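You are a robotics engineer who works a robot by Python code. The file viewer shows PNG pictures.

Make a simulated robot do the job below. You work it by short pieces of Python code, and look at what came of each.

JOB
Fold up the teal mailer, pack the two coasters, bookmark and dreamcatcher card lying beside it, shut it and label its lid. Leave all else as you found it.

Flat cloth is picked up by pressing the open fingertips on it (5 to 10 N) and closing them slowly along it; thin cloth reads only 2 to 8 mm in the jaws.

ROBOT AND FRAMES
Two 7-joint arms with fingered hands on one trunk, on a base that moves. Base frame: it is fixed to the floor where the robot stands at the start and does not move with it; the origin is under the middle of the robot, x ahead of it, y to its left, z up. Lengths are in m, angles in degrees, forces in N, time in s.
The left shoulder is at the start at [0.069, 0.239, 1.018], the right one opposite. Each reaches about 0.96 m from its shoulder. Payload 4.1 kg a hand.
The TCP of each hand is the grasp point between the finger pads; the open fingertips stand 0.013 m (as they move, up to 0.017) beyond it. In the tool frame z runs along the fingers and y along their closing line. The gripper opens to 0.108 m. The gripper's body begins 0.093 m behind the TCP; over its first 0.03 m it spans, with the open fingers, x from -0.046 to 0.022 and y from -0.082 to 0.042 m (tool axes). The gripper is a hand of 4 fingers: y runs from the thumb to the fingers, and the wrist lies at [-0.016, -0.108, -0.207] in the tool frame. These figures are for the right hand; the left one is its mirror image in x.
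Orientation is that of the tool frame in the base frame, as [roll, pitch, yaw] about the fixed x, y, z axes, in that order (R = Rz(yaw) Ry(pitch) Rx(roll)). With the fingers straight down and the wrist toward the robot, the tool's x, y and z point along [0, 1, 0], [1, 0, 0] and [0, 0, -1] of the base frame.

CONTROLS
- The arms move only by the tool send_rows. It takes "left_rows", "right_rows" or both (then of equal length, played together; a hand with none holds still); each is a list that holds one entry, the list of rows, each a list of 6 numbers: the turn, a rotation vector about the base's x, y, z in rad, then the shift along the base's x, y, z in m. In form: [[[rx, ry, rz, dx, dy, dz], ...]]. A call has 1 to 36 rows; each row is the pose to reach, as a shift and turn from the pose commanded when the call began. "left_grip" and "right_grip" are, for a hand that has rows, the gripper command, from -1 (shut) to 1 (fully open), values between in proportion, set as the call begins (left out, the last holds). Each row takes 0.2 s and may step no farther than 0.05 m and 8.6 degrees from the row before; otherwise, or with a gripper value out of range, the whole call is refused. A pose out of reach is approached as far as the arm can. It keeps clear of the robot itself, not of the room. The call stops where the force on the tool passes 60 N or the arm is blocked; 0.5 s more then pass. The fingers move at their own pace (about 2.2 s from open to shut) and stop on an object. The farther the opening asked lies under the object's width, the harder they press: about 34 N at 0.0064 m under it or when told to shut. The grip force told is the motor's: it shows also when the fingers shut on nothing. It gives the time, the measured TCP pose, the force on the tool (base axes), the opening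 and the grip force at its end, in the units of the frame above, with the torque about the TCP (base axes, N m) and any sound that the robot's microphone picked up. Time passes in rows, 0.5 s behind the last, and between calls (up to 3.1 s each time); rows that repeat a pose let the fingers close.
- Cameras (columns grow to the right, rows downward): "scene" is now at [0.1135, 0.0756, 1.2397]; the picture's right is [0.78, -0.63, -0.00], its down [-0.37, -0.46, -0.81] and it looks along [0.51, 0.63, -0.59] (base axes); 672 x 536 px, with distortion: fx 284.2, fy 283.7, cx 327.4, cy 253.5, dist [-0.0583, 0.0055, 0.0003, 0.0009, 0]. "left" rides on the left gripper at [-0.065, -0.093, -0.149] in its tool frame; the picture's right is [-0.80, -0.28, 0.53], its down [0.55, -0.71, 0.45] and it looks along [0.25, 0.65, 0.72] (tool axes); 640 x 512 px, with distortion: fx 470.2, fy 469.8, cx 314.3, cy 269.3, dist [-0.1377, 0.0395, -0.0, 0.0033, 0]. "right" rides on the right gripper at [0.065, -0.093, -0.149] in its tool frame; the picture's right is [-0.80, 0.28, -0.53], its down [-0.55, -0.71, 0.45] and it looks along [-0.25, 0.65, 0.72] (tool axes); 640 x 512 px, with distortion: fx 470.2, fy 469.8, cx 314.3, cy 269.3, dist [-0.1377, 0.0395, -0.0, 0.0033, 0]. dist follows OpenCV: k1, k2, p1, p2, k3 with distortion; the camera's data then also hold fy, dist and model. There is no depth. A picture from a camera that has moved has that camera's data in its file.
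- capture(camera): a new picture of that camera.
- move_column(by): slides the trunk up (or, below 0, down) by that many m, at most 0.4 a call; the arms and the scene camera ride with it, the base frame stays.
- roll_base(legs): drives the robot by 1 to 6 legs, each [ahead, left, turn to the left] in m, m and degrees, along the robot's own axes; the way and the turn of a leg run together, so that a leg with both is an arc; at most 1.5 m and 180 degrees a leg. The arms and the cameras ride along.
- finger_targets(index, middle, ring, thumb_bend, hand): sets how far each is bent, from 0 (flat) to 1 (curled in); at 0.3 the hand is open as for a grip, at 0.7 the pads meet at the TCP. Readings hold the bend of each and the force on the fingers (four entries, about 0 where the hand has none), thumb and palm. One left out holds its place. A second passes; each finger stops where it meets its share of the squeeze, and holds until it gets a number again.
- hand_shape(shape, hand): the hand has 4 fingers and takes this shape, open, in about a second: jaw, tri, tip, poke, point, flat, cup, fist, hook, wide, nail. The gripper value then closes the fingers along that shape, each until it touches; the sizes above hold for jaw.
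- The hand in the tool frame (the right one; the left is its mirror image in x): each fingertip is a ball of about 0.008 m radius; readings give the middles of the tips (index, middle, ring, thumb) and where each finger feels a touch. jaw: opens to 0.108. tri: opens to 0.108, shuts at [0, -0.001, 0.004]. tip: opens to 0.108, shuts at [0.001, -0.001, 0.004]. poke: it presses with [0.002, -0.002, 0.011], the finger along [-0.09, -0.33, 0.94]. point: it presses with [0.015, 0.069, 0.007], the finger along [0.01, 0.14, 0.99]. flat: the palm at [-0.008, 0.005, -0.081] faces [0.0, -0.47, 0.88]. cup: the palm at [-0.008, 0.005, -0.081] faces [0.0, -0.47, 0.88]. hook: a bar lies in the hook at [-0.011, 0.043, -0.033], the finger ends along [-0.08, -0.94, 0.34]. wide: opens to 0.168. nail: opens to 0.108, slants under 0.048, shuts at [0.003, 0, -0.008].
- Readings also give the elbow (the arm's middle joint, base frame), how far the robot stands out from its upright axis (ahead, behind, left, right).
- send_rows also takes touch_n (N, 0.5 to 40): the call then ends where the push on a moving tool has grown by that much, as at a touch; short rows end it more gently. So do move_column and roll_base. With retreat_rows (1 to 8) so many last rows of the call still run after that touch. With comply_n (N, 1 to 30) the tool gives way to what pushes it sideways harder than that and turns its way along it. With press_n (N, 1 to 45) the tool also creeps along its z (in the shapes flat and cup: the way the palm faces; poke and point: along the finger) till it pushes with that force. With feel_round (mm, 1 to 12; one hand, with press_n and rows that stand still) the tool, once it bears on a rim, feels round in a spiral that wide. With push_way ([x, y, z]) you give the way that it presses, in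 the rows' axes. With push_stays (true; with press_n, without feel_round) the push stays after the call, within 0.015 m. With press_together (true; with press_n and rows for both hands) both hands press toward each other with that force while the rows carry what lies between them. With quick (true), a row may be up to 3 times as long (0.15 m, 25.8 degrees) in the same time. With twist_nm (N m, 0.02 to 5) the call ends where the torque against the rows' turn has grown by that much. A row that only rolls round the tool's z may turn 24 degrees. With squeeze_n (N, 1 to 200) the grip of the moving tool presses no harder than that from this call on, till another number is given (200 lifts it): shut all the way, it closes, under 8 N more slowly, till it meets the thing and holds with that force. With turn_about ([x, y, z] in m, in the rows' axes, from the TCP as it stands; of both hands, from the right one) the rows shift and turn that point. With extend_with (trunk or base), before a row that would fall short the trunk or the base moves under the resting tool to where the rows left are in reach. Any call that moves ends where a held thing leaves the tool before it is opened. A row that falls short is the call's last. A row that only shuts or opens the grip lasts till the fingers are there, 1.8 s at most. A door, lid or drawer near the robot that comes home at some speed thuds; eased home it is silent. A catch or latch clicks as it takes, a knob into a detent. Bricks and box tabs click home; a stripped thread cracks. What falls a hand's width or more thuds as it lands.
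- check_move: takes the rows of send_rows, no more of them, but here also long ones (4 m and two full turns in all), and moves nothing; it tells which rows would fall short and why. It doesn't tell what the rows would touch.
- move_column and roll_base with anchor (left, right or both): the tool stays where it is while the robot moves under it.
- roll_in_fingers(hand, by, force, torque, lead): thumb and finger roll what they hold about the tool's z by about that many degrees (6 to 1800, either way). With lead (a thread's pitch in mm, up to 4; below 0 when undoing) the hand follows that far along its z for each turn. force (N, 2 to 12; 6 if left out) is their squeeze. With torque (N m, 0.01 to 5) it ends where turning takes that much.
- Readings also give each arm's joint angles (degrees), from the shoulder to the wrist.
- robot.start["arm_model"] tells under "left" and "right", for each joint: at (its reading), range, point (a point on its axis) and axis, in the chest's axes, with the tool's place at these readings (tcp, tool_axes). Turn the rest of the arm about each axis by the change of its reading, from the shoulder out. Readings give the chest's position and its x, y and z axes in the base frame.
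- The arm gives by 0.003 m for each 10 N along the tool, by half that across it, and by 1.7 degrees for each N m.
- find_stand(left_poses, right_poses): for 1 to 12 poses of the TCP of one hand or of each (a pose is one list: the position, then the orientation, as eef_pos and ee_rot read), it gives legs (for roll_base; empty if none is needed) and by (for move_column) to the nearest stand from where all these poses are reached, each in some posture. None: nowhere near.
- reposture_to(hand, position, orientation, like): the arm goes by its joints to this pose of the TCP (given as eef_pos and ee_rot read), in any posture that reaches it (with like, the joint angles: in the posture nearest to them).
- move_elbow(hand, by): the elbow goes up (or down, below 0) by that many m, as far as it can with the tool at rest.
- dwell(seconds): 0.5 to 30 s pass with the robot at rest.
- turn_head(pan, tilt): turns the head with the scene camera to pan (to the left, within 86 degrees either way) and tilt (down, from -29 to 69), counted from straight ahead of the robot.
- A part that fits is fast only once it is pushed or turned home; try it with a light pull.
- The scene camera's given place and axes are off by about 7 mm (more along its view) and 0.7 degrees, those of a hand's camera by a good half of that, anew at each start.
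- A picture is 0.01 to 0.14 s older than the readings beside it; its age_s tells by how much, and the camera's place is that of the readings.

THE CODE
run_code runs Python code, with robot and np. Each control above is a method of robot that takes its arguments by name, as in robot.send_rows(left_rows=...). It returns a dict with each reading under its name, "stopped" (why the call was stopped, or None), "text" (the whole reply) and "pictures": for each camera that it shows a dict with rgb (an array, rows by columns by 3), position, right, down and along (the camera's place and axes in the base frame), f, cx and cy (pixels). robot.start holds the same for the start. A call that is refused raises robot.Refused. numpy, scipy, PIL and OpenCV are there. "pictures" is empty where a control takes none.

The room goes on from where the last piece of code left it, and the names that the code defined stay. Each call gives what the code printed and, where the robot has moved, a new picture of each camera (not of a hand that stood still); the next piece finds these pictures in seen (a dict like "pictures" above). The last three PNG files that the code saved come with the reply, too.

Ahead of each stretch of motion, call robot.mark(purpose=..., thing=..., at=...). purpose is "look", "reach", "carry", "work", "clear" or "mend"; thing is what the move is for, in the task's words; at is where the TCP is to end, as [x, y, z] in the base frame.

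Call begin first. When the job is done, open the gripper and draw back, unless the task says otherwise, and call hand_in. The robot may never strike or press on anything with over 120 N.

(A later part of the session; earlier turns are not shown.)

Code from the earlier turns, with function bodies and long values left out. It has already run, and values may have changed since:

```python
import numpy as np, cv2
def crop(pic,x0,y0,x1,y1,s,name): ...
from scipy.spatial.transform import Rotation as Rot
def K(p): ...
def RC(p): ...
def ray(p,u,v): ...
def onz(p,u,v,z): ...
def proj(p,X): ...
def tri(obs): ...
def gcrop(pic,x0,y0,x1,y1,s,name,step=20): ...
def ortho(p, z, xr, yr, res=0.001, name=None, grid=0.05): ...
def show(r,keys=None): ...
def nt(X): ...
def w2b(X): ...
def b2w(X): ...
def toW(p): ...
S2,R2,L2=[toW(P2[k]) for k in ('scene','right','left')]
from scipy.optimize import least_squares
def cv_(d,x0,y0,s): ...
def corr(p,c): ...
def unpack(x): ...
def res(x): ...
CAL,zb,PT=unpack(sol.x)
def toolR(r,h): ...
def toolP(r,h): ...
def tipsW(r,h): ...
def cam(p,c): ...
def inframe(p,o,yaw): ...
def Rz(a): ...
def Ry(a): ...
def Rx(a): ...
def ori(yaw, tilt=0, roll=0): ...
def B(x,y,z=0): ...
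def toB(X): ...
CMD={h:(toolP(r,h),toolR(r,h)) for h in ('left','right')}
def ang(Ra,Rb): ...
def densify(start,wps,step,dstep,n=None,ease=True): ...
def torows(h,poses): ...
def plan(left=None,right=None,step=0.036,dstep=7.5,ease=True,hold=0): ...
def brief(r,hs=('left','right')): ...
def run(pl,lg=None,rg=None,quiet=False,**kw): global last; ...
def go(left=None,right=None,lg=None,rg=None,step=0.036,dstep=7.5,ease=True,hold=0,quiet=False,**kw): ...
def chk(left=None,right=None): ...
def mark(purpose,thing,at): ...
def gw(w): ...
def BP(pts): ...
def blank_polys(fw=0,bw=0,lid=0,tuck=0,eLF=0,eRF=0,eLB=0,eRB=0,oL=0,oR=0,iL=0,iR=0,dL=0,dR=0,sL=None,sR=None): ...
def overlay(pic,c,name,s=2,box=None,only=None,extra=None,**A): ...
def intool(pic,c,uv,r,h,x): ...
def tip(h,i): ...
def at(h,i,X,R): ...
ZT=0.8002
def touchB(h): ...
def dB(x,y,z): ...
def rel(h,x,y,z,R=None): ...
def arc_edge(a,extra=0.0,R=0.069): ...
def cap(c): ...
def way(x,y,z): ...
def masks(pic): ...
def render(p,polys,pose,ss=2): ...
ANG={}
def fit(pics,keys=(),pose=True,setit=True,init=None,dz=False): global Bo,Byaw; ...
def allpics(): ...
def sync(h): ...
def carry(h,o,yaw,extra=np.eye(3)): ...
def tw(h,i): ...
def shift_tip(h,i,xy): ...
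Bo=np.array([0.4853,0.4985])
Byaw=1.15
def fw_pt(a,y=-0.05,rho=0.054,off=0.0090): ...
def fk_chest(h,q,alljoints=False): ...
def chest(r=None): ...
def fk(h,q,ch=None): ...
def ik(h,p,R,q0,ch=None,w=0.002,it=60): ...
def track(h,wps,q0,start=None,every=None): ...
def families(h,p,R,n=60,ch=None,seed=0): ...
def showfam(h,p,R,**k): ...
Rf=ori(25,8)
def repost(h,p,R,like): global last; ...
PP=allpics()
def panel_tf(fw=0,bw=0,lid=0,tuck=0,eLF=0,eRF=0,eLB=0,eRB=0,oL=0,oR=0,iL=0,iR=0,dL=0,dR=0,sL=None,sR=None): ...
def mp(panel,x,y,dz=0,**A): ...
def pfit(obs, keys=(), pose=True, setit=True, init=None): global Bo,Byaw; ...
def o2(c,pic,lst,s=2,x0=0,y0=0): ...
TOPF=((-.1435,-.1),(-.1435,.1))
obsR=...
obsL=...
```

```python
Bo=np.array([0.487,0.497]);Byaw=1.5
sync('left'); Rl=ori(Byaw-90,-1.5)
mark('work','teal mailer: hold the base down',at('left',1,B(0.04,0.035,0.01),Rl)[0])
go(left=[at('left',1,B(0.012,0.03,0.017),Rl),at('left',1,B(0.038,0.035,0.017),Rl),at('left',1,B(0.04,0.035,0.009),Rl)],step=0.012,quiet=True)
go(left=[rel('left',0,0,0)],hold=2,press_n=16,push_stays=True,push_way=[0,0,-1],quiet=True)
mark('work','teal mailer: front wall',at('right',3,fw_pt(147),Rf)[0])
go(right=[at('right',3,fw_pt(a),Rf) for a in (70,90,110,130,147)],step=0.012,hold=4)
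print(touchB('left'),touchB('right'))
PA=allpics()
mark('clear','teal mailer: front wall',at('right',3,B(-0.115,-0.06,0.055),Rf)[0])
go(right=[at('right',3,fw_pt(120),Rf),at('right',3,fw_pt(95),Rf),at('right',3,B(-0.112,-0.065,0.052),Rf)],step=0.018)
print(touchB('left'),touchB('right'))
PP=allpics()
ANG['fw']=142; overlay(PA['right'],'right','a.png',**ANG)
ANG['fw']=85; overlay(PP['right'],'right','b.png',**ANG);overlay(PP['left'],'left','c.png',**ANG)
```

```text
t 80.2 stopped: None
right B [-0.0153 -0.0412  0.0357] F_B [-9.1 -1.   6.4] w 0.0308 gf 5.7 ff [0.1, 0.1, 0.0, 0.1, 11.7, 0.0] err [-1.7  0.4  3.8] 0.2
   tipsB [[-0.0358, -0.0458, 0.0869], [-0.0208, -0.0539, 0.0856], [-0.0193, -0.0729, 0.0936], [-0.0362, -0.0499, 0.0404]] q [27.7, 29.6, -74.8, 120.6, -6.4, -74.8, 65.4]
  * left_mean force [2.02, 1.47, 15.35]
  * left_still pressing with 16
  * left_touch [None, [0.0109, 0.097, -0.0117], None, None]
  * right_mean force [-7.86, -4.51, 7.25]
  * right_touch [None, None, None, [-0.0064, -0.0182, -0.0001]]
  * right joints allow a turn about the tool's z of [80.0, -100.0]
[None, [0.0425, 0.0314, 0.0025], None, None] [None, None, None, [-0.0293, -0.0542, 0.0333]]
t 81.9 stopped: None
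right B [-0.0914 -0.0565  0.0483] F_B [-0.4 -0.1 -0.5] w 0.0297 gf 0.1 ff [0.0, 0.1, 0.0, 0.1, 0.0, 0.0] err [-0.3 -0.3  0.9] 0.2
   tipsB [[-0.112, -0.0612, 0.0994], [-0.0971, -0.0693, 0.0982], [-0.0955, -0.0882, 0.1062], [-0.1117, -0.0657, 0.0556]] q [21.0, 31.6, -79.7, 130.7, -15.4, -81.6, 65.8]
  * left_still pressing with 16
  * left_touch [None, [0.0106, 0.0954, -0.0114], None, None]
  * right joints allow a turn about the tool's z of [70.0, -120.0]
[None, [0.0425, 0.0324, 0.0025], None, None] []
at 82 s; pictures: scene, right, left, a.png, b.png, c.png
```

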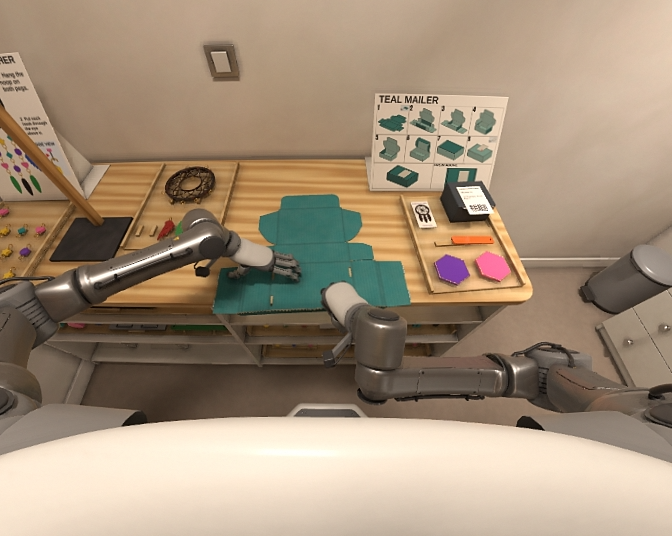

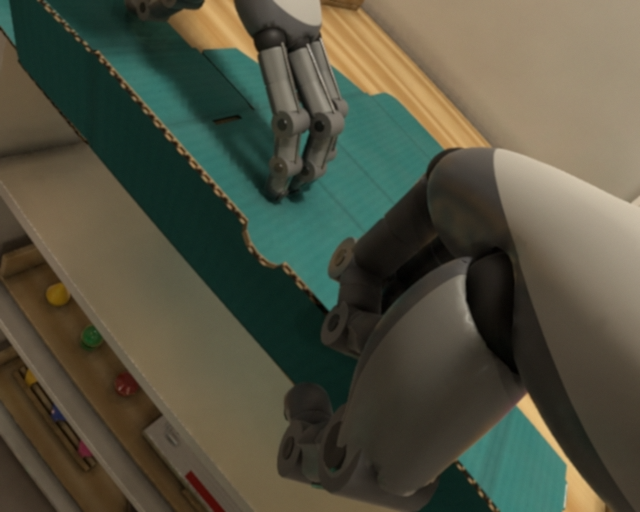

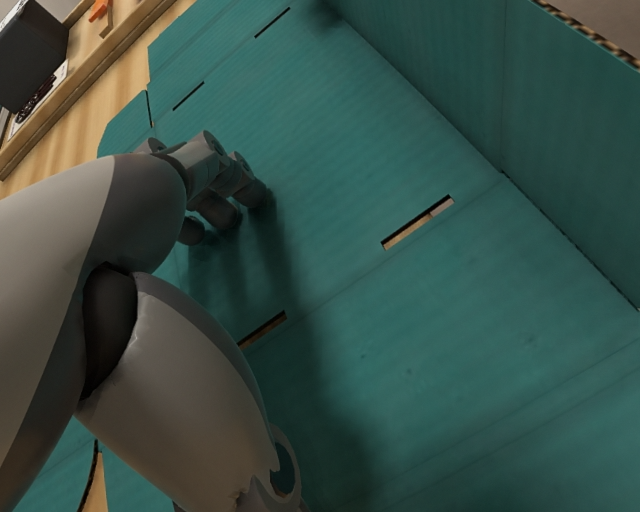

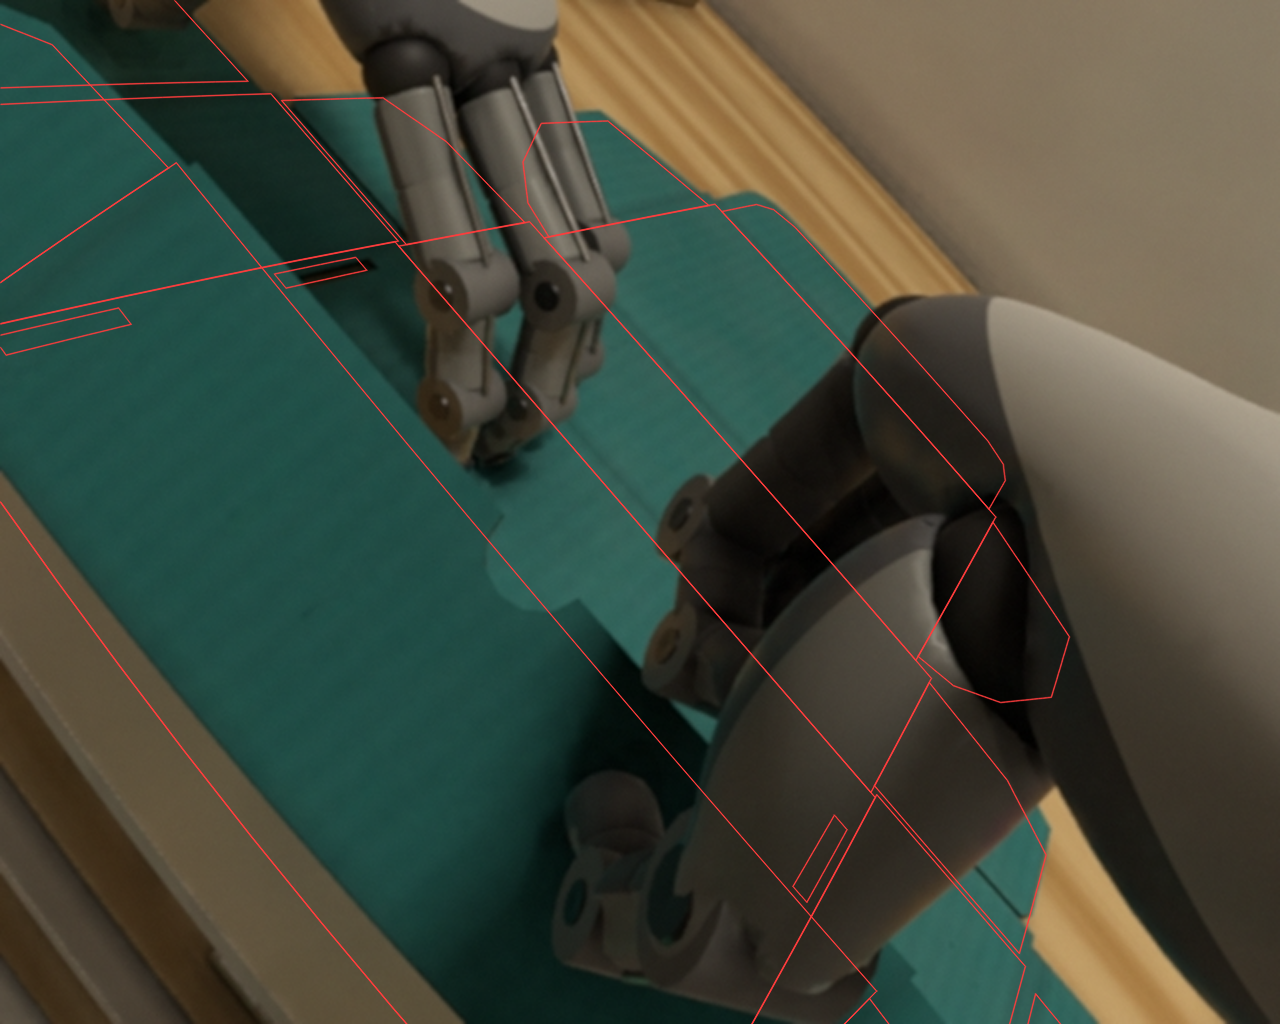

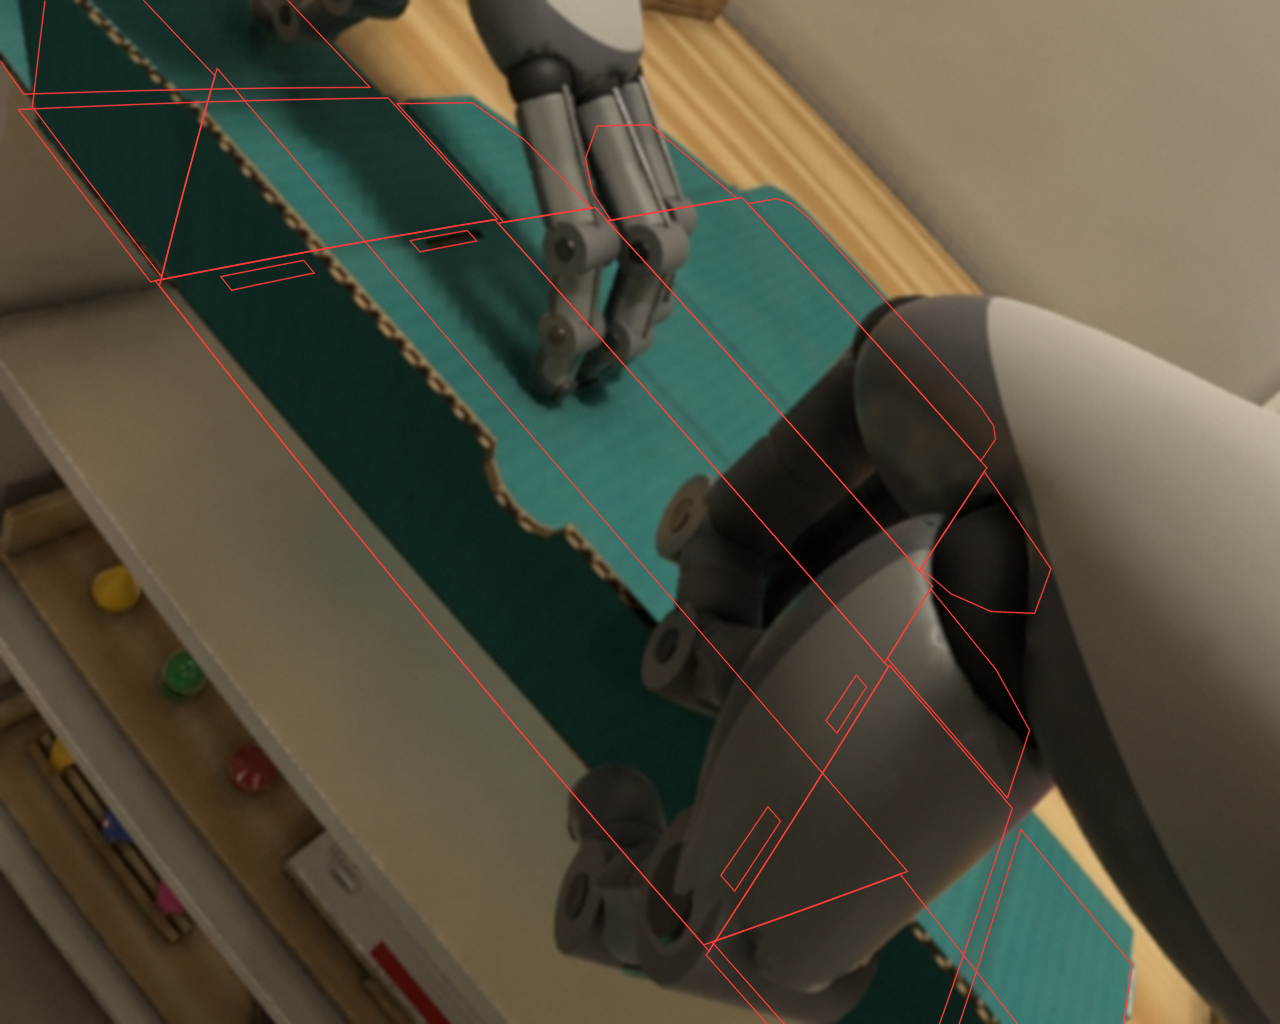

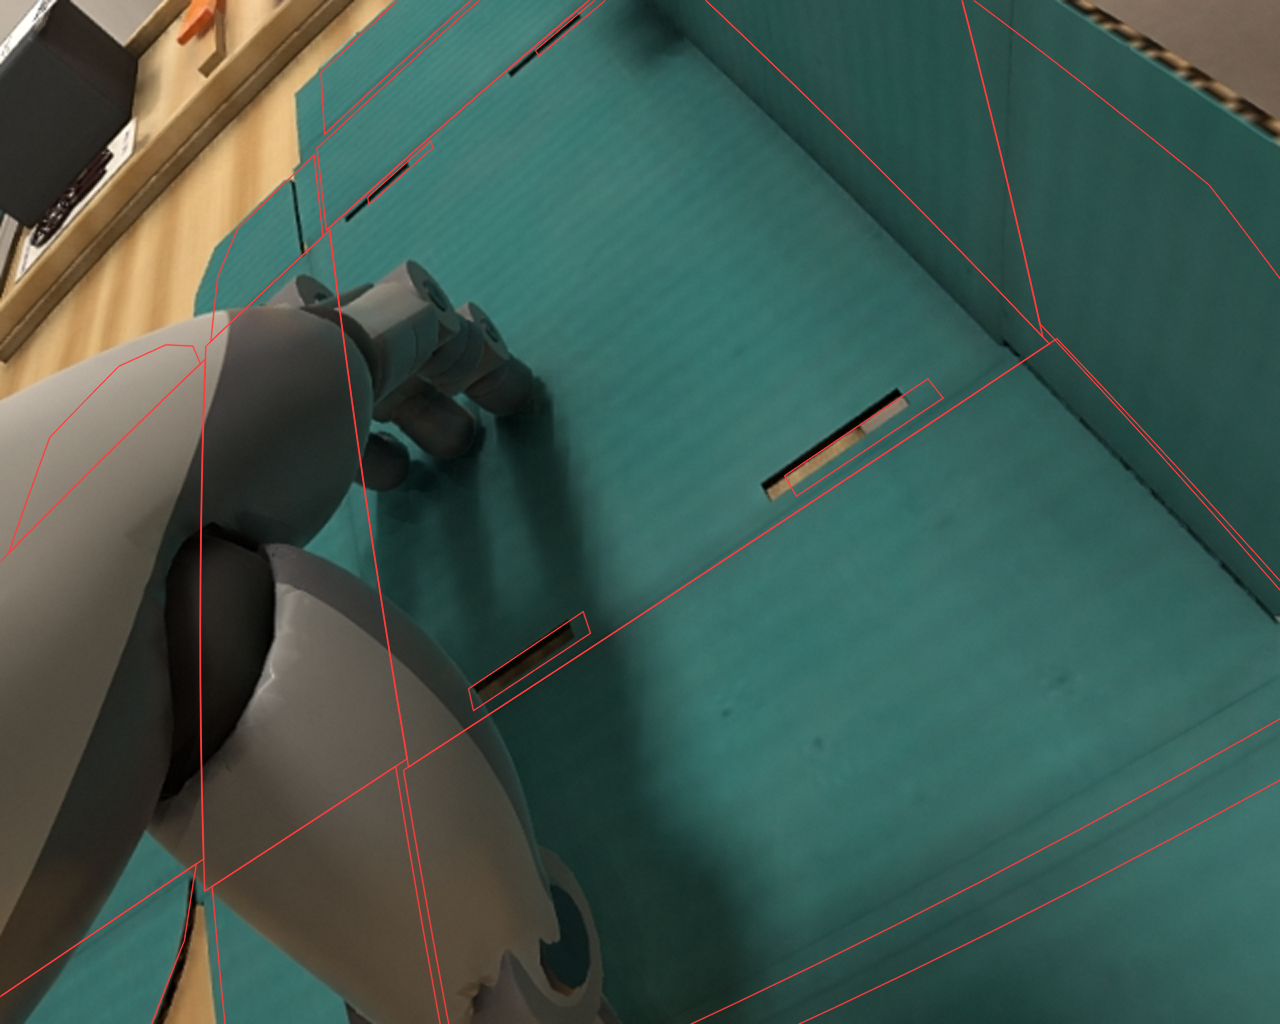

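```python
CRF=((-.0745,-.1,-.001),(-.0745,.1,-.001))
oa=o2('right',PA['right'],[('fw',(-.1435,.011,-.001),(505,515)),('fw',(-.1435,-.011,-.001),(580,600)),('fw',(-.1435,.111,-.001),(196,162)),('fw',(-.1435,-.111,-.001),(914,970)),('base',(.055,.107),(372,263)),('dL',(.263,.1625),(603,112)),('fw',CRF,(200,718)),('fw',CRF,(430,985)),('base',((.0745,-.1),(.0745,.1)),(600,445))])
pfit(oa,['fw'],setit=False,init={'fw':130})
obsR=o2('right',PP['right'],[('fw',(-.1435,.011),(492,443)),('fw',(-.1435,-.011),(570,530)),('fw',TOPF,(300,222)),('fw',TOPF,(965,995)),('base',(.055,.107),(478,233)),('iR',(.0685,-.2565),(1133,930)),('fw',CRF,(300,440)),('fw',CRF,(560,740)),('eBL',(.126,.18),(472,96))])
obsL=o2('left',PP['left'],[('fw',TOPF,(1075,5)),('base',(-.024,.107),(767,492)),('base',(-.055,.107),(903,397)),('base',(.055,-.107),(347,218)),('base',(.024,-.107),(407,164)),('base',(-.024,-.107),(511,73)),('iR',(.0685,-.2565),(296,93)),('base',(.024,.107),(570,627)),('fw',((-.0745,.111),(-.1435,.111)),(1012,30))])
pfit(obsR,['fw'],setit=False);pfit(obsL,['fw'],setit=False);pfit(obsR+obsL,['fw'])
fit({'scene':PP['scene']},setit=False)
```

```text
pfit [0.4949 0.4937 3.482 ] {'fw': (139.3, 1.1)} res [ 0.4  0.1  0.4  0.6 -0.   0.6 -0.3  0.1 -0.2 -0.2 -0.3  0.  -0.7 -0.  -0.8 -0.2  0.4  0.1  0.4  0.8 -2.6]
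pfit [0.4952 0.4949 3.6149] {'fw': (71.6, 0.6)} res [ 0.2  0.8  0.6  0.8  0.8  1.1 -1.5  3.2 -0.5  0.  -0.8 -0.6 -0.3 -0.6 -0.1  0.5 -0.8  1.  -0.2]
pfit [0.4948 0.4963 3.1346] {'fw': (75.2, 1.1)} res [-1.8 -0.1 -0.3  0.2 -0.4  0.5 -0.4  0.7 -0.1  0.8  0.4  0.3 -0.5 -0.1  0.1 -0.3  1.1  0.4 -0.4  0.5 -0.7  0.8 -1.8]
pfit [0.4951 0.4955 3.2659] {'fw': (72.5, 0.5)} res [ 1.1 -0.   1.2  1.6  0.1  1.9 -0.4  3.5 -0.4 -0.2 -0.8 -0.6  0.4 -1.4  0.1  0.2 -0.9  0.6 -0.9 -4.  -0.8 -0.4  0.1 -1.1  0.5 -0.3  0.4 -0.3  1.   0.1  0.1
 -0.2 -0.5 -0.1  0.1  0.9  0.2  0.3 -0.1 -0.7  0.5 -0.1]
fit [0.4939 0.4958 3.6095] {} cost 848 -> 708
at 82 s; pictures: none, as the robot has not moved
```

```python
Bo=np.array([0.495,0.4957]);Byaw=3.4;ANG['fw']=73
mark('reach','teal mailer: back wall',B(0.17,0.30,0.04))
last=robot.hand_shape(shape='flat',hand='left'); sync('left'); print(last['left_fingertips'],last['left_bend'])
Rl=ori(Byaw-90,8); Rf=ori(20,18)
L_=[rel('left',0.01,0.01,0.035),at('left',0,B(0.12,0.17,0.07),Rl),at('left',0,B(0.168,0.19,0.06),Rl)]
R_=[at('right',3,B(-0.112,-0.055,0.078),ori(23,12)),at('right',3,B(-0.100,-0.04,0.088),Rf),at('right',3,B(-0.088,-0.03,0.086),Rf)]
chk(left=L_,right=R_)
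go(left=L_,right=R_)
```

```text
[[-0.0131, 0.1041, -0.0274], [0.0112, 0.1147, -0.0205], [0.0349, 0.1051, -0.0263], [-0.0164, 0.0635, -0.0431]] [0.0, 0.0, 0.0, 0.73]
every row is in reach
left fingertips at the last pose, as now bent (base frame): [[0.334, 0.893, 0.859], [0.361, 0.893, 0.855], [0.378, 0.913, 0.859], [0.312, 0.93, 0.87]]
right fingertips at the last pose, as now bent (base frame): [[0.193, 0.582, 0.93], [0.21, 0.577, 0.931], [0.216, 0.56, 0.938], [0.2, 0.583, 0.886]]
t 85.2 stopped: None
left B [0.1812 0.2926 0.0183] F_B [ 0.7  0.  -0.5] w 0.1036 gf 0.1 ff [0.1, 0.1, 0.0, 0.0, 0.1, 0.0] err [-0.1  3.4 -0.1] 0.6
   tipsB [[0.168, 0.1936, 0.0598], [0.1923, 0.1823, 0.0557], [0.216, 0.1926, 0.06], [0.1678, 0.2449, 0.0557]] q [41.3, 48.9, -39.3, 62.4, 109.1, -73.5, -84.6]
right B [-0.0662 -0.0213  0.0848] F_B [-0.8 -0.6 -0.6] w 0.0297 gf 0.1 ff [0.0, 0.0, 0.0, 0.0, 0.0, 0.1] err [-0.4  1.8  2.1] 0.2
   tipsB [[-0.0955, -0.026, 0.1315], [-0.0816, -0.0358, 0.1321], [-0.0836, -0.0552, 0.1389], [-0.0883, -0.0283, 0.0881]] q [21.5, 25.9, -78.9, 127.4, -25.8, -83.1, 68.6]
  * left joints allow a turn about the tool's z of [40.0, -190.0]
  * right joints allow a turn about the tool's z of [70.0, -140.0]
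  * stops so far 1, the hardest at 64 N
at 85 s; hardest force stop 64 N; pictures: scene, right, left
```

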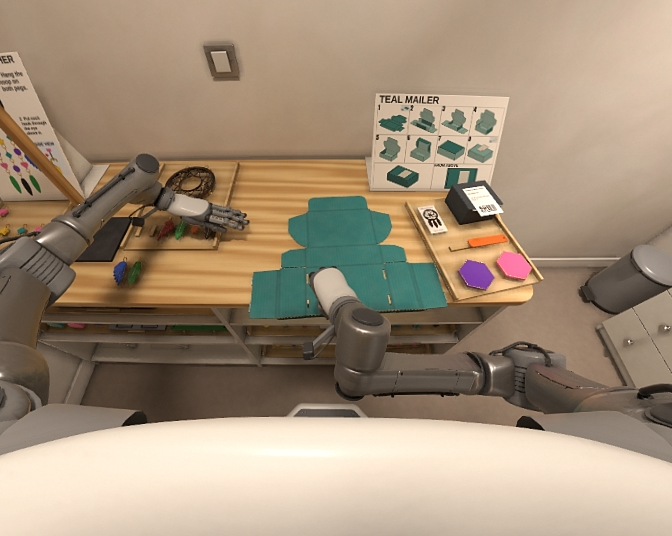

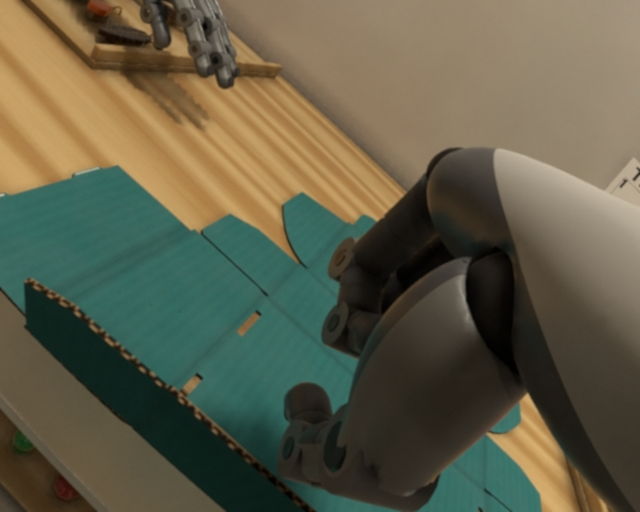

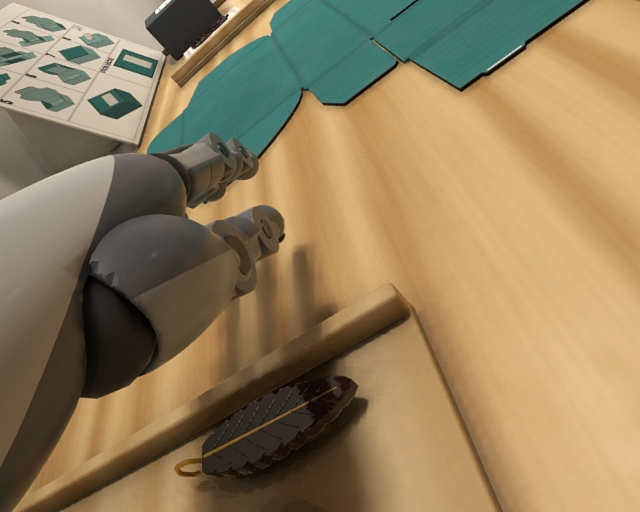

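```python
PP=allpics()
Bo=np.array([0.495,0.40]);Byaw=3.4
fit({'scene':PP['scene']})
ortho(cam(PP['scene'],'scene'),ZT,(0.38,0.98),(-0.25,0.75),0.0008,'a.png')
ortho(corr(S2,CAL['scene']),ZT,(0.38,0.98),(-0.25,0.75),0.0008,'b.png')
gcrop(PP['scene'],380,160,560,320,7,'c.png',10)
```

```text
fit [0.4881 0.4001 4.406 ] {} cost 2073 -> 724
at 85 s; pictures: a.png, b.png, c.png
```

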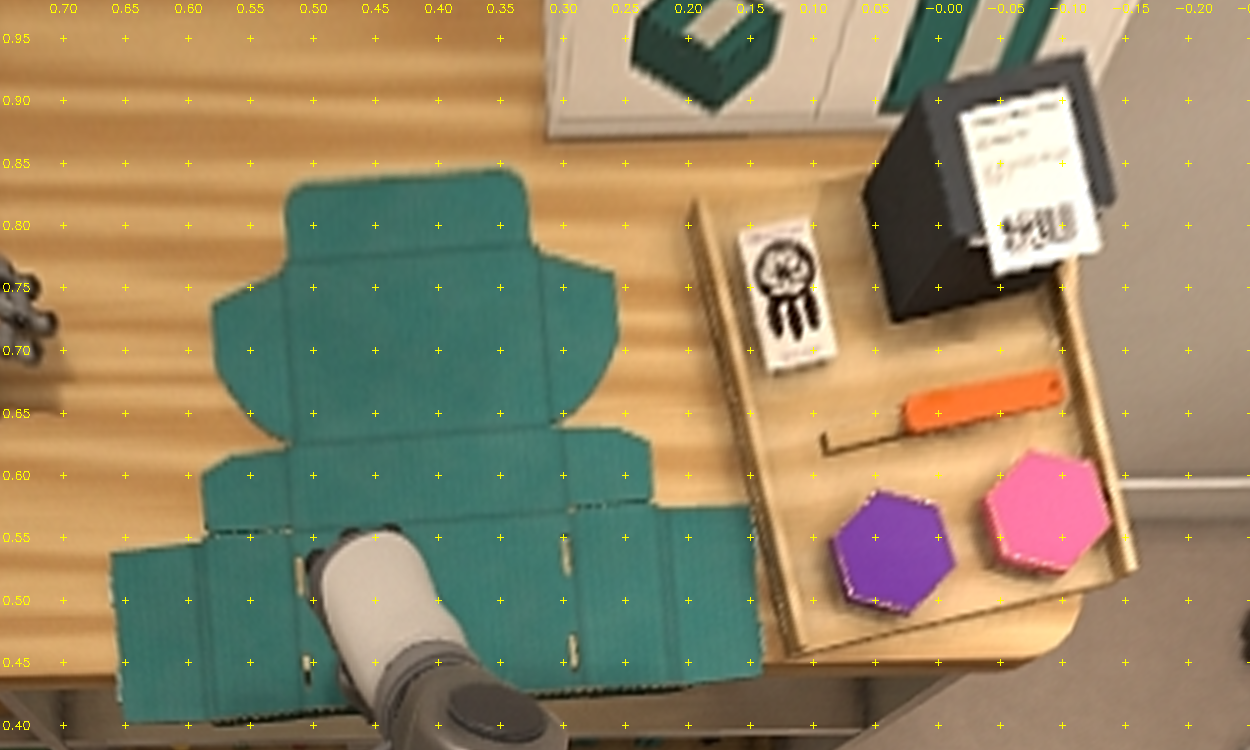

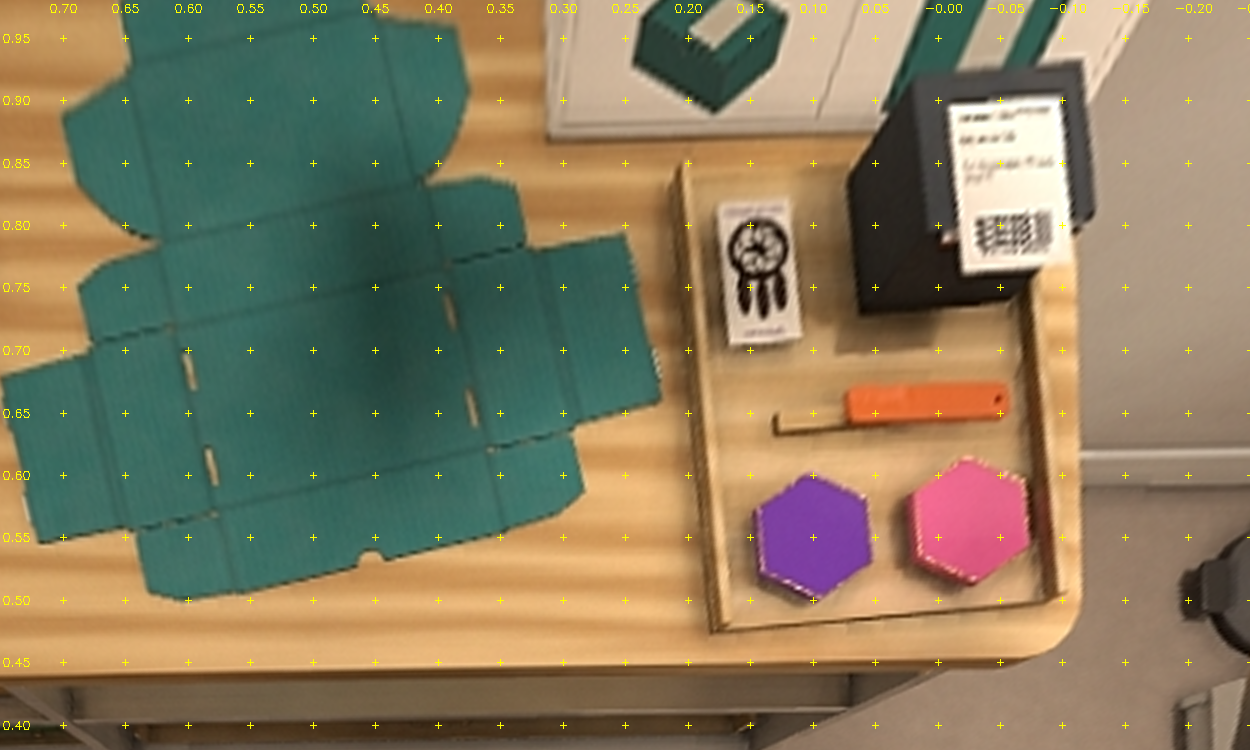

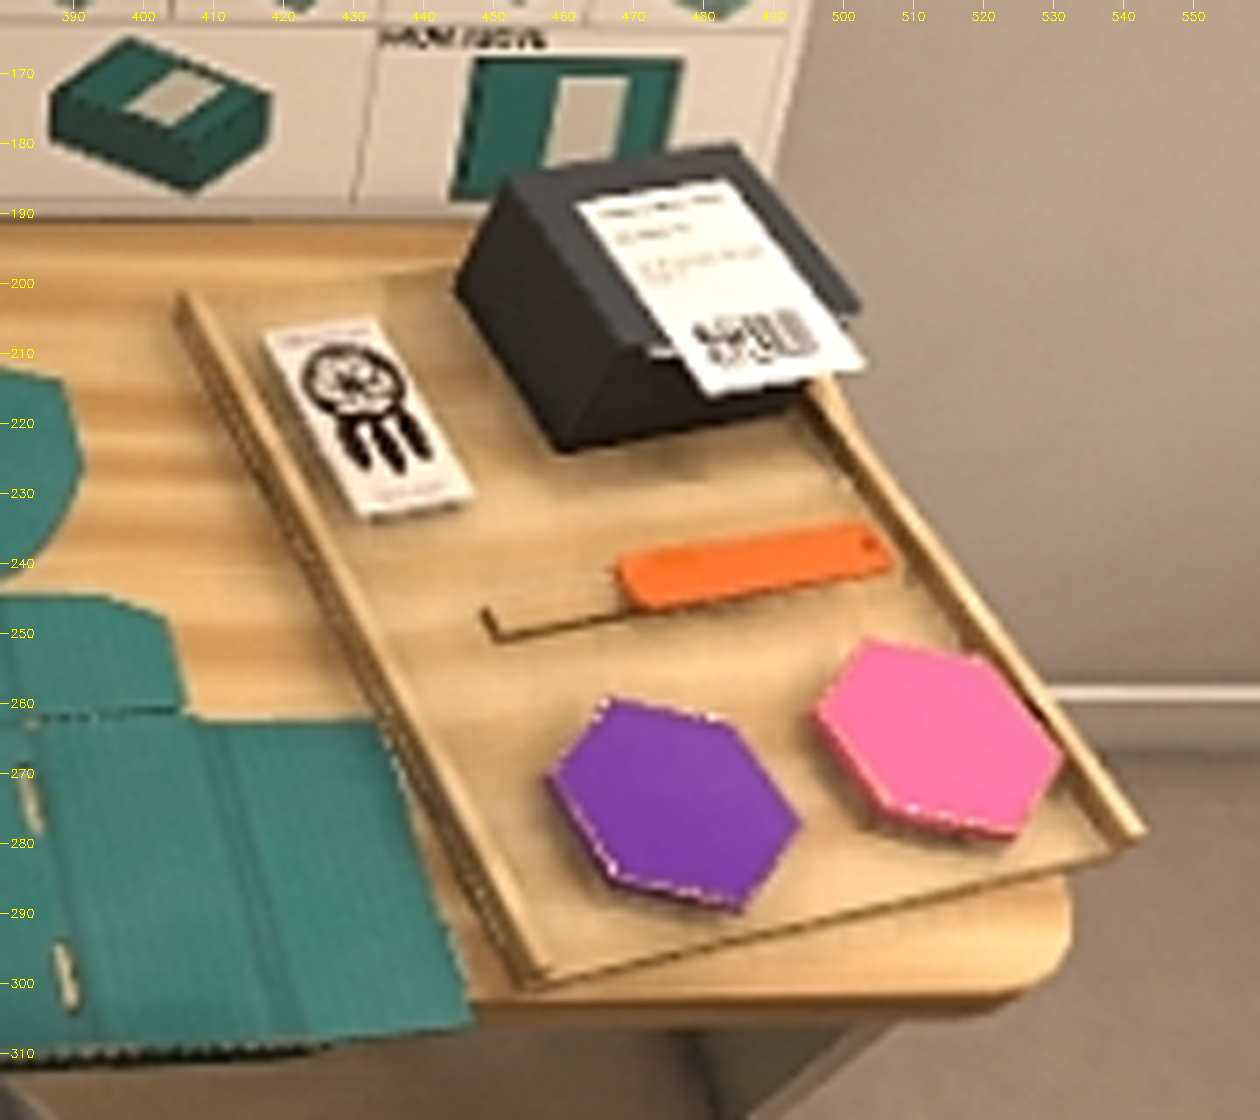

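```python
Rl=ori(Byaw-90,0); Rf=ori(20,18)
L_=[at('left',0,B(0.166,0.215,0.035),Rl),at('left',0,B(0.166,0.187,0.018),Rl)]
R_=[at('right',3,B(-0.086,-0.03,0.082),Rf)]
mark('reach','teal mailer: back wall',L_[-1][0])
go(left=L_,right=R_,step=0.03)
mark('work','teal mailer: tip the blank up',at('right',3,B(-0.092,-0.03,0.062),Rf)[0])
go(right=[at('right',3,B(-0.086,-0.03,0.075),Rf),at('right',3,B(-0.092,-0.03,0.0625),Rf)],step=0.004,hold=1)
print(touchB('left'),touchB('right'))
PP=allpics()
```

```text
t 87.1 stopped: None
left B [ 0.1791  0.292  -0.0089] F_B [-0.9 -0.6  0.2] w 0.1036 gf 0.0 ff [0.0, 0.1, 0.0, 0.0, 0.0, 0.1] err [-0.1  0.8 -0.7] 0.6
   tipsB [[0.1663, 0.188, 0.0184], [0.1906, 0.1776, 0.0128], [0.2143, 0.1873, 0.0186], [0.1658, 0.2395, 0.0214]] q [40.4, 46.7, -48.6, 79.2, 94.9, -61.3, -63.8]
right B [-0.0638 -0.0242  0.0807] F_B [-0.8  0.5 -0.3] w 0.0297 gf 0.0 ff [0.1, 0.0, 0.1, 0.1, 0.1, 0.0] err [ 0.  -0.7  2. ] 0.2
   tipsB [[-0.0933, -0.0284, 0.1274], [-0.0795, -0.0384, 0.128], [-0.0818, -0.0578, 0.1348], [-0.086, -0.0308, 0.084]] q [16.9, 42.9, -76.1, 134.6, -26.0, -73.1, 71.9]
  * left joints allow a turn about the tool's z of [130.0, -250.0]
  * right joints allow a turn about the tool's z of [90.0, -130.0]
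  * stops so far 1, the hardest at 64 N
t 89.5 stopped: None
right B [-0.0721 -0.023   0.0598] F_B [0.1 0.3 0.4] w 0.0298 gf 0.1 ff [0.0, 0.1, 0.1, 0.1, 0.6, 0.0] err [-2.3  0.3  0.6] 0.2
   tipsB [[-0.1013, -0.0272, 0.1066], [-0.0875, -0.0372, 0.1071], [-0.0898, -0.0566, 0.114], [-0.0942, -0.0296, 0.0631]] q [14.7, 42.6, -76.6, 132.0, -28.8, -70.4, 73.0]
  * right_touch [None, None, None, [-0.0004, -0.04, -0.0112]]
  * right joints allow a turn about the tool's z of [90.0, -130.0]
  * stops so far 1, the hardest at 64 N
[] [None, None, None, [-0.1119, -0.0347, 0.0582]]
at 90 s; pictures: scene, right, left
```

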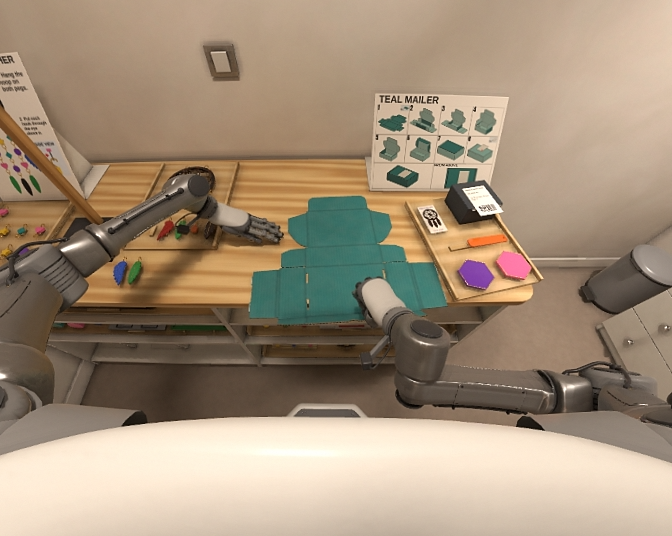

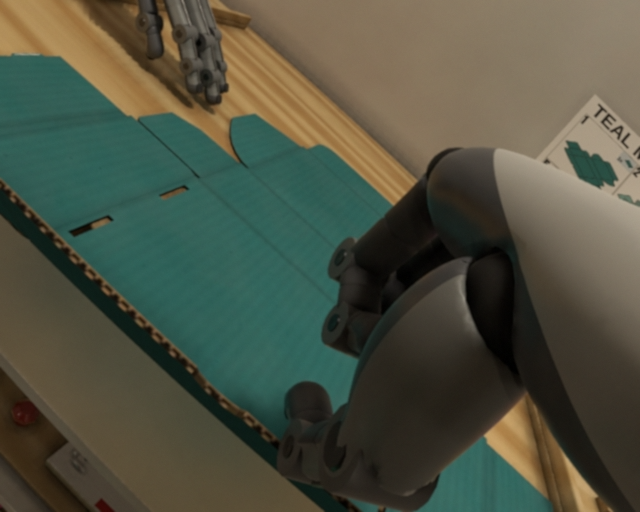

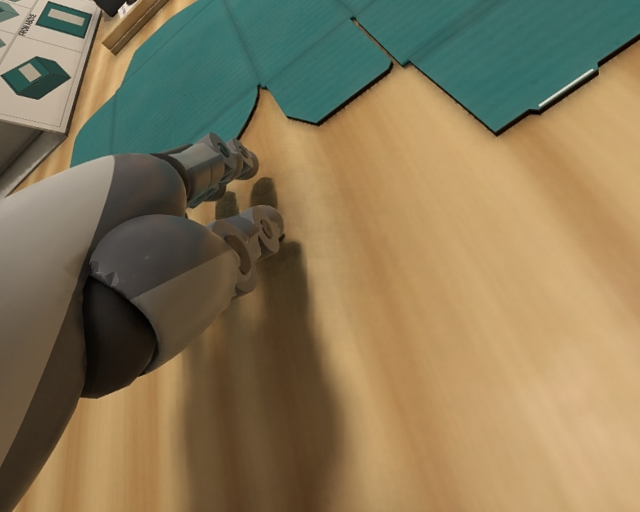

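```python
mark('mend','teal mailer: front wall',B(-0.105,0.0,0.125))
Rg=ori(Byaw,15)
go(right=[rel('right',0.002,0,0.02),(B(-0.105,0.0,0.122),Rg)],step=0.025)
last=robot.hand_shape(shape='jaw',hand='right'); print(last['right_fingertips'])
PP=allpics(); fit({'scene':PP['scene']})
overlay(PP['right'],'right','a.png',**ANG)
```

```text
t 91.0 stopped: None
right B [-0.1074  0.0007  0.1243] F_B [-0.2  0.9  0.2] w 0.0299 gf 0.1 ff [0.0, 0.1, 0.0, 0.0, 0.0, 0.0] err [-2.4  0.5  2.3] 0.3
   tipsB [[-0.1341, 0.0044, 0.1726], [-0.1235, -0.009, 0.1726], [-0.1305, -0.027, 0.1798], [-0.1303, 0.0003, 0.1289]] q [13.9, 25.8, -77.9, 139.9, -33.5, -103.1, 67.9]
  * right joints allow a turn about the tool's z of [50.0, -20.0]
  * stops so far 1, the hardest at 64 N
[[0.0086, 0.0581, 0.0045], [-0.0097, 0.055, 0.0038], [-0.0278, 0.0563, 0.0006], [-0.0071, -0.0604, 0.0022]]
fit [0.4842 0.4    4.3378] {} cost 1885 -> 1614
at 92 s; pictures: scene, right, a.png
```

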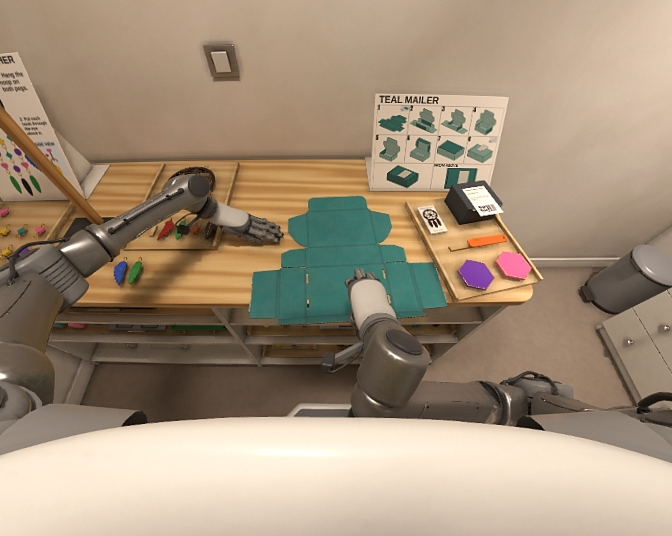

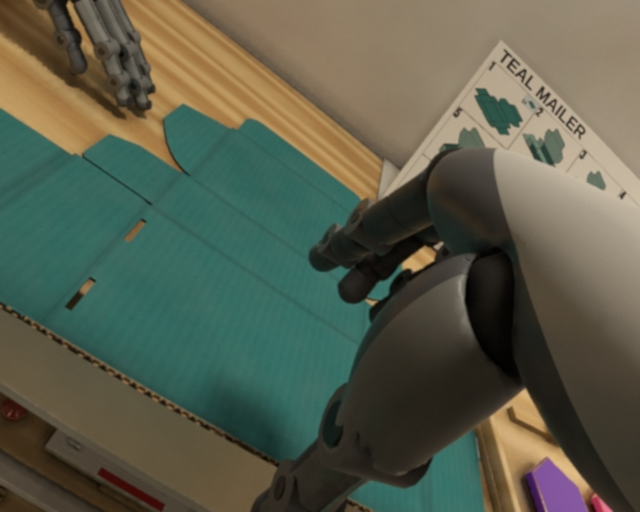

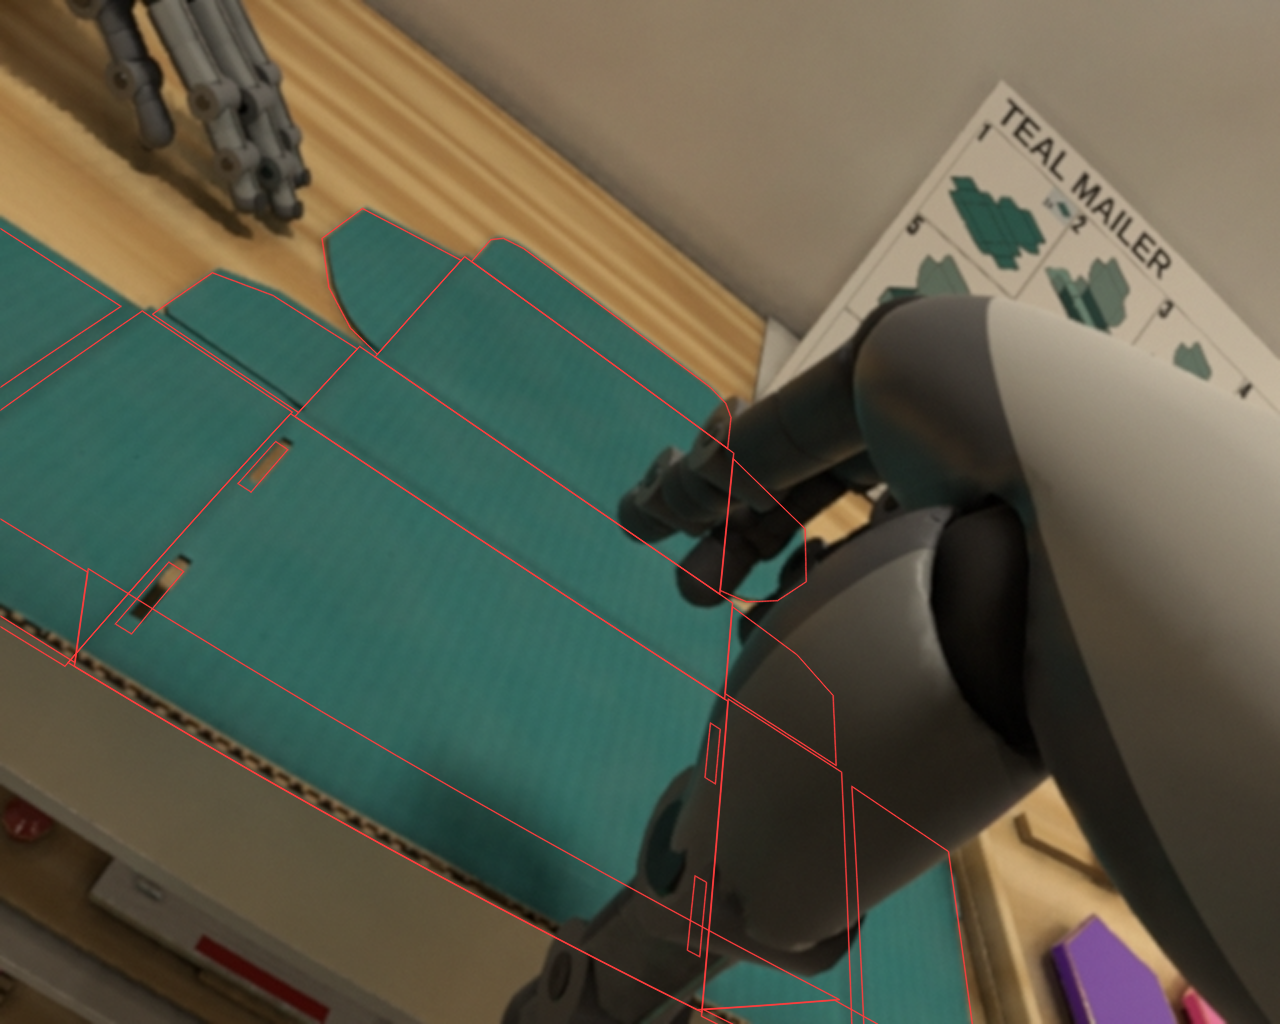

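```python
obsR=o2('right',PP['right'],[('fw',TOPF,(50,635)),('fw',TOPF,(480,887)),('base',(.055,.107),(288,441)),('base',(-.024,.107),(185,558)),('base',(-.055,.107),(137,617)),('dL',(.263,.1625),(366,208)),('eBL',(.126,.18),(220,270)),('iR',(.0685,-.2565),(950,852)),('base',((.0745,-.1),(.0745,.1)),(600,608))])
pfit(obsR,['fw'],init={'fw':57})
print(last['right_joint angles'])
```

```text
pfit [0.4881 0.3998 3.9269] {'fw': (56.0, 0.7)} res [-0.   0.  -0.1 -0.2 -0.2 -0.1  0.3  0.   0.4  1.3  0.6 -0.4 -0.9 -1.2 -0.1 -0.  -0.1  0.3 -0.9  1.5 -1.4]
[13.9, 25.8, -77.9, 139.8, -33.5, -103.0, 67.9]
at 92 s; pictures: none, as the robot has not moved
```

```python
Rg=ori(Byaw,14); G=B(-0.1015,0.042,0.042)
mark('reach','teal mailer: front wall',G)
W_=[(B(-0.108,0.035,0.085),Rg),(G,Rg)]
chk(right=W_)
go(right=W_,rg=gw(0.04),step=0.018,quiet=True)
go(right=[(G,Rg)],rg=-1,hold=4,squeeze_n=25)
print(touchB('right'))
PP=allpics(); fit({'scene':PP['scene']},setit=False)
```

```text
every row is in reach
right fingertips at the last pose, as now bent (base frame): [[0.235, 0.582, 0.852], [0.241, 0.564, 0.853], [0.249, 0.548, 0.856], [0.139, 0.517, 0.827]]
t 97.2 stopped: None
right B [-0.1037  0.0416  0.0455] F_B [ 1.6 -0.6  2.4] w 0.0 gf 25.0 ff [13.5, 9.7, 1.0, 0.1, 22.1, 0.1] err [-2.1 -0.5  3.5] 0.5
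   tipsB [[-0.099, 0.0518, 0.0436], [-0.098, 0.0316, 0.0431], [-0.0989, 0.0148, 0.047], [-0.1118, 0.0427, 0.0414]] q [8.5, 21.5, -77.9, 124.2, -37.6, -91.2, 72.4]
  * left_mean force [0.07, 0.09, -0.09]
  * right_mean force [0.51, 0.13, 0.99]
  * right_touch [[0.0098, -0.0006, 0.0048], [-0.0104, 0.001, 0.0059], [-0.0276, -0.0011, 0.0015], [0.0012, -0.0037, -0.0005]]
  * right joints allow a turn about the tool's z of [60.0, -150.0]
  * stops so far 1, the hardest at 64 N
[[-0.1031, 0.0514, 0.0407], [-0.1012, 0.0312, 0.0401], [-0.1042, 0.014, 0.0439], [-0.1074, 0.0428, 0.0451]]
fit [0.4834 0.4006 4.6881] {} cost 1851 -> 759
at 97 s; pictures: scene, right
```

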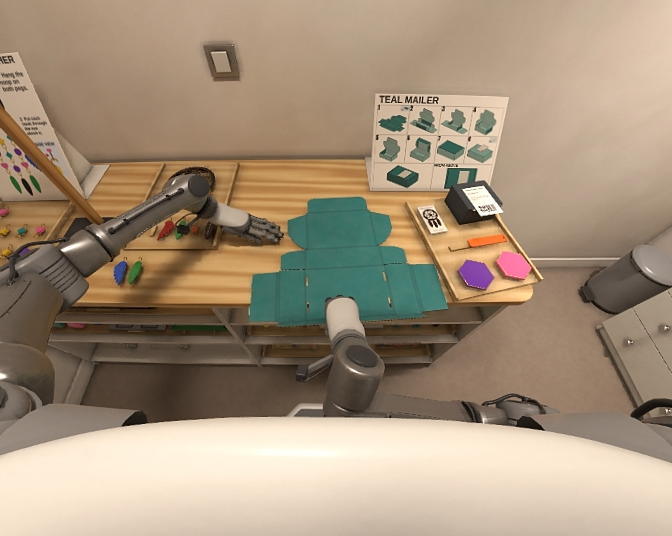

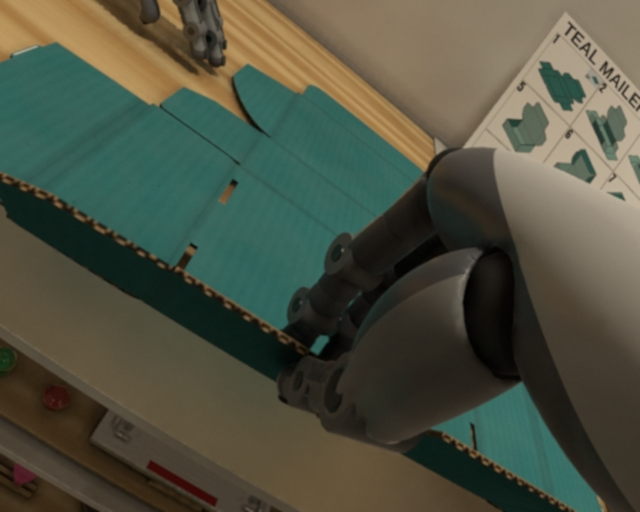

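```python
Bo=np.array([0.4835,0.4003]);Byaw=4.4
G0=CMD['right']
def rot_about(pose,c,axis,a):
    Q=Rot.from_rotvec(np.radians(a)*np.asarray(axis)/np.linalg.norm(axis)).as_matrix(); return (c+Q@(pose[0]-c),Q@pose[1])
ax=dB(0.9,0.435,0); c0=B(0.0685,-0.2565,0)
W_=[rot_about(G0,c0,ax,a) for a in (4.5,9)]
W_=[(p+[0,0.008*(i+1),0],R) for i,(p,R) in enumerate(W_)]
print(toB(W_[-1][0]))
mark('work','teal mailer: raise its left side',W_[-1][0])
go(right=W_,step=0.012,dstep=2.5)
PP=allpics()
```

```text
[-0.0907  0.0482  0.0948]
t 98.9 stopped: None
right B [-0.0921  0.0494  0.0958] F_B [ 0.2 -0.1 -0.8] w 0.0 gf 25.1 ff [11.4, 8.1, 1.4, 0.0, 21.0, 0.0] err [-1.5  1.   1. ] 0.3
   tipsB [[-0.0864, 0.0594, 0.0938], [-0.0869, 0.0398, 0.0917], [-0.0878, 0.0225, 0.0932], [-0.099, 0.0508, 0.0923]] q [9.8, 19.6, -72.3, 133.6, -28.3, -95.4, 69.5]
  * right_touch [[0.0089, -0.0003, 0.0043], [-0.0104, -0.0006, 0.0032], [-0.0271, -0.0012, -0.0011], [0.0014, -0.0036, 0.0024]]
  * right joints allow a turn about the tool's z of [50.0, -150.0]
  * stops so far 1, the hardest at 64 N
at 99 s; pictures: scene, right
```

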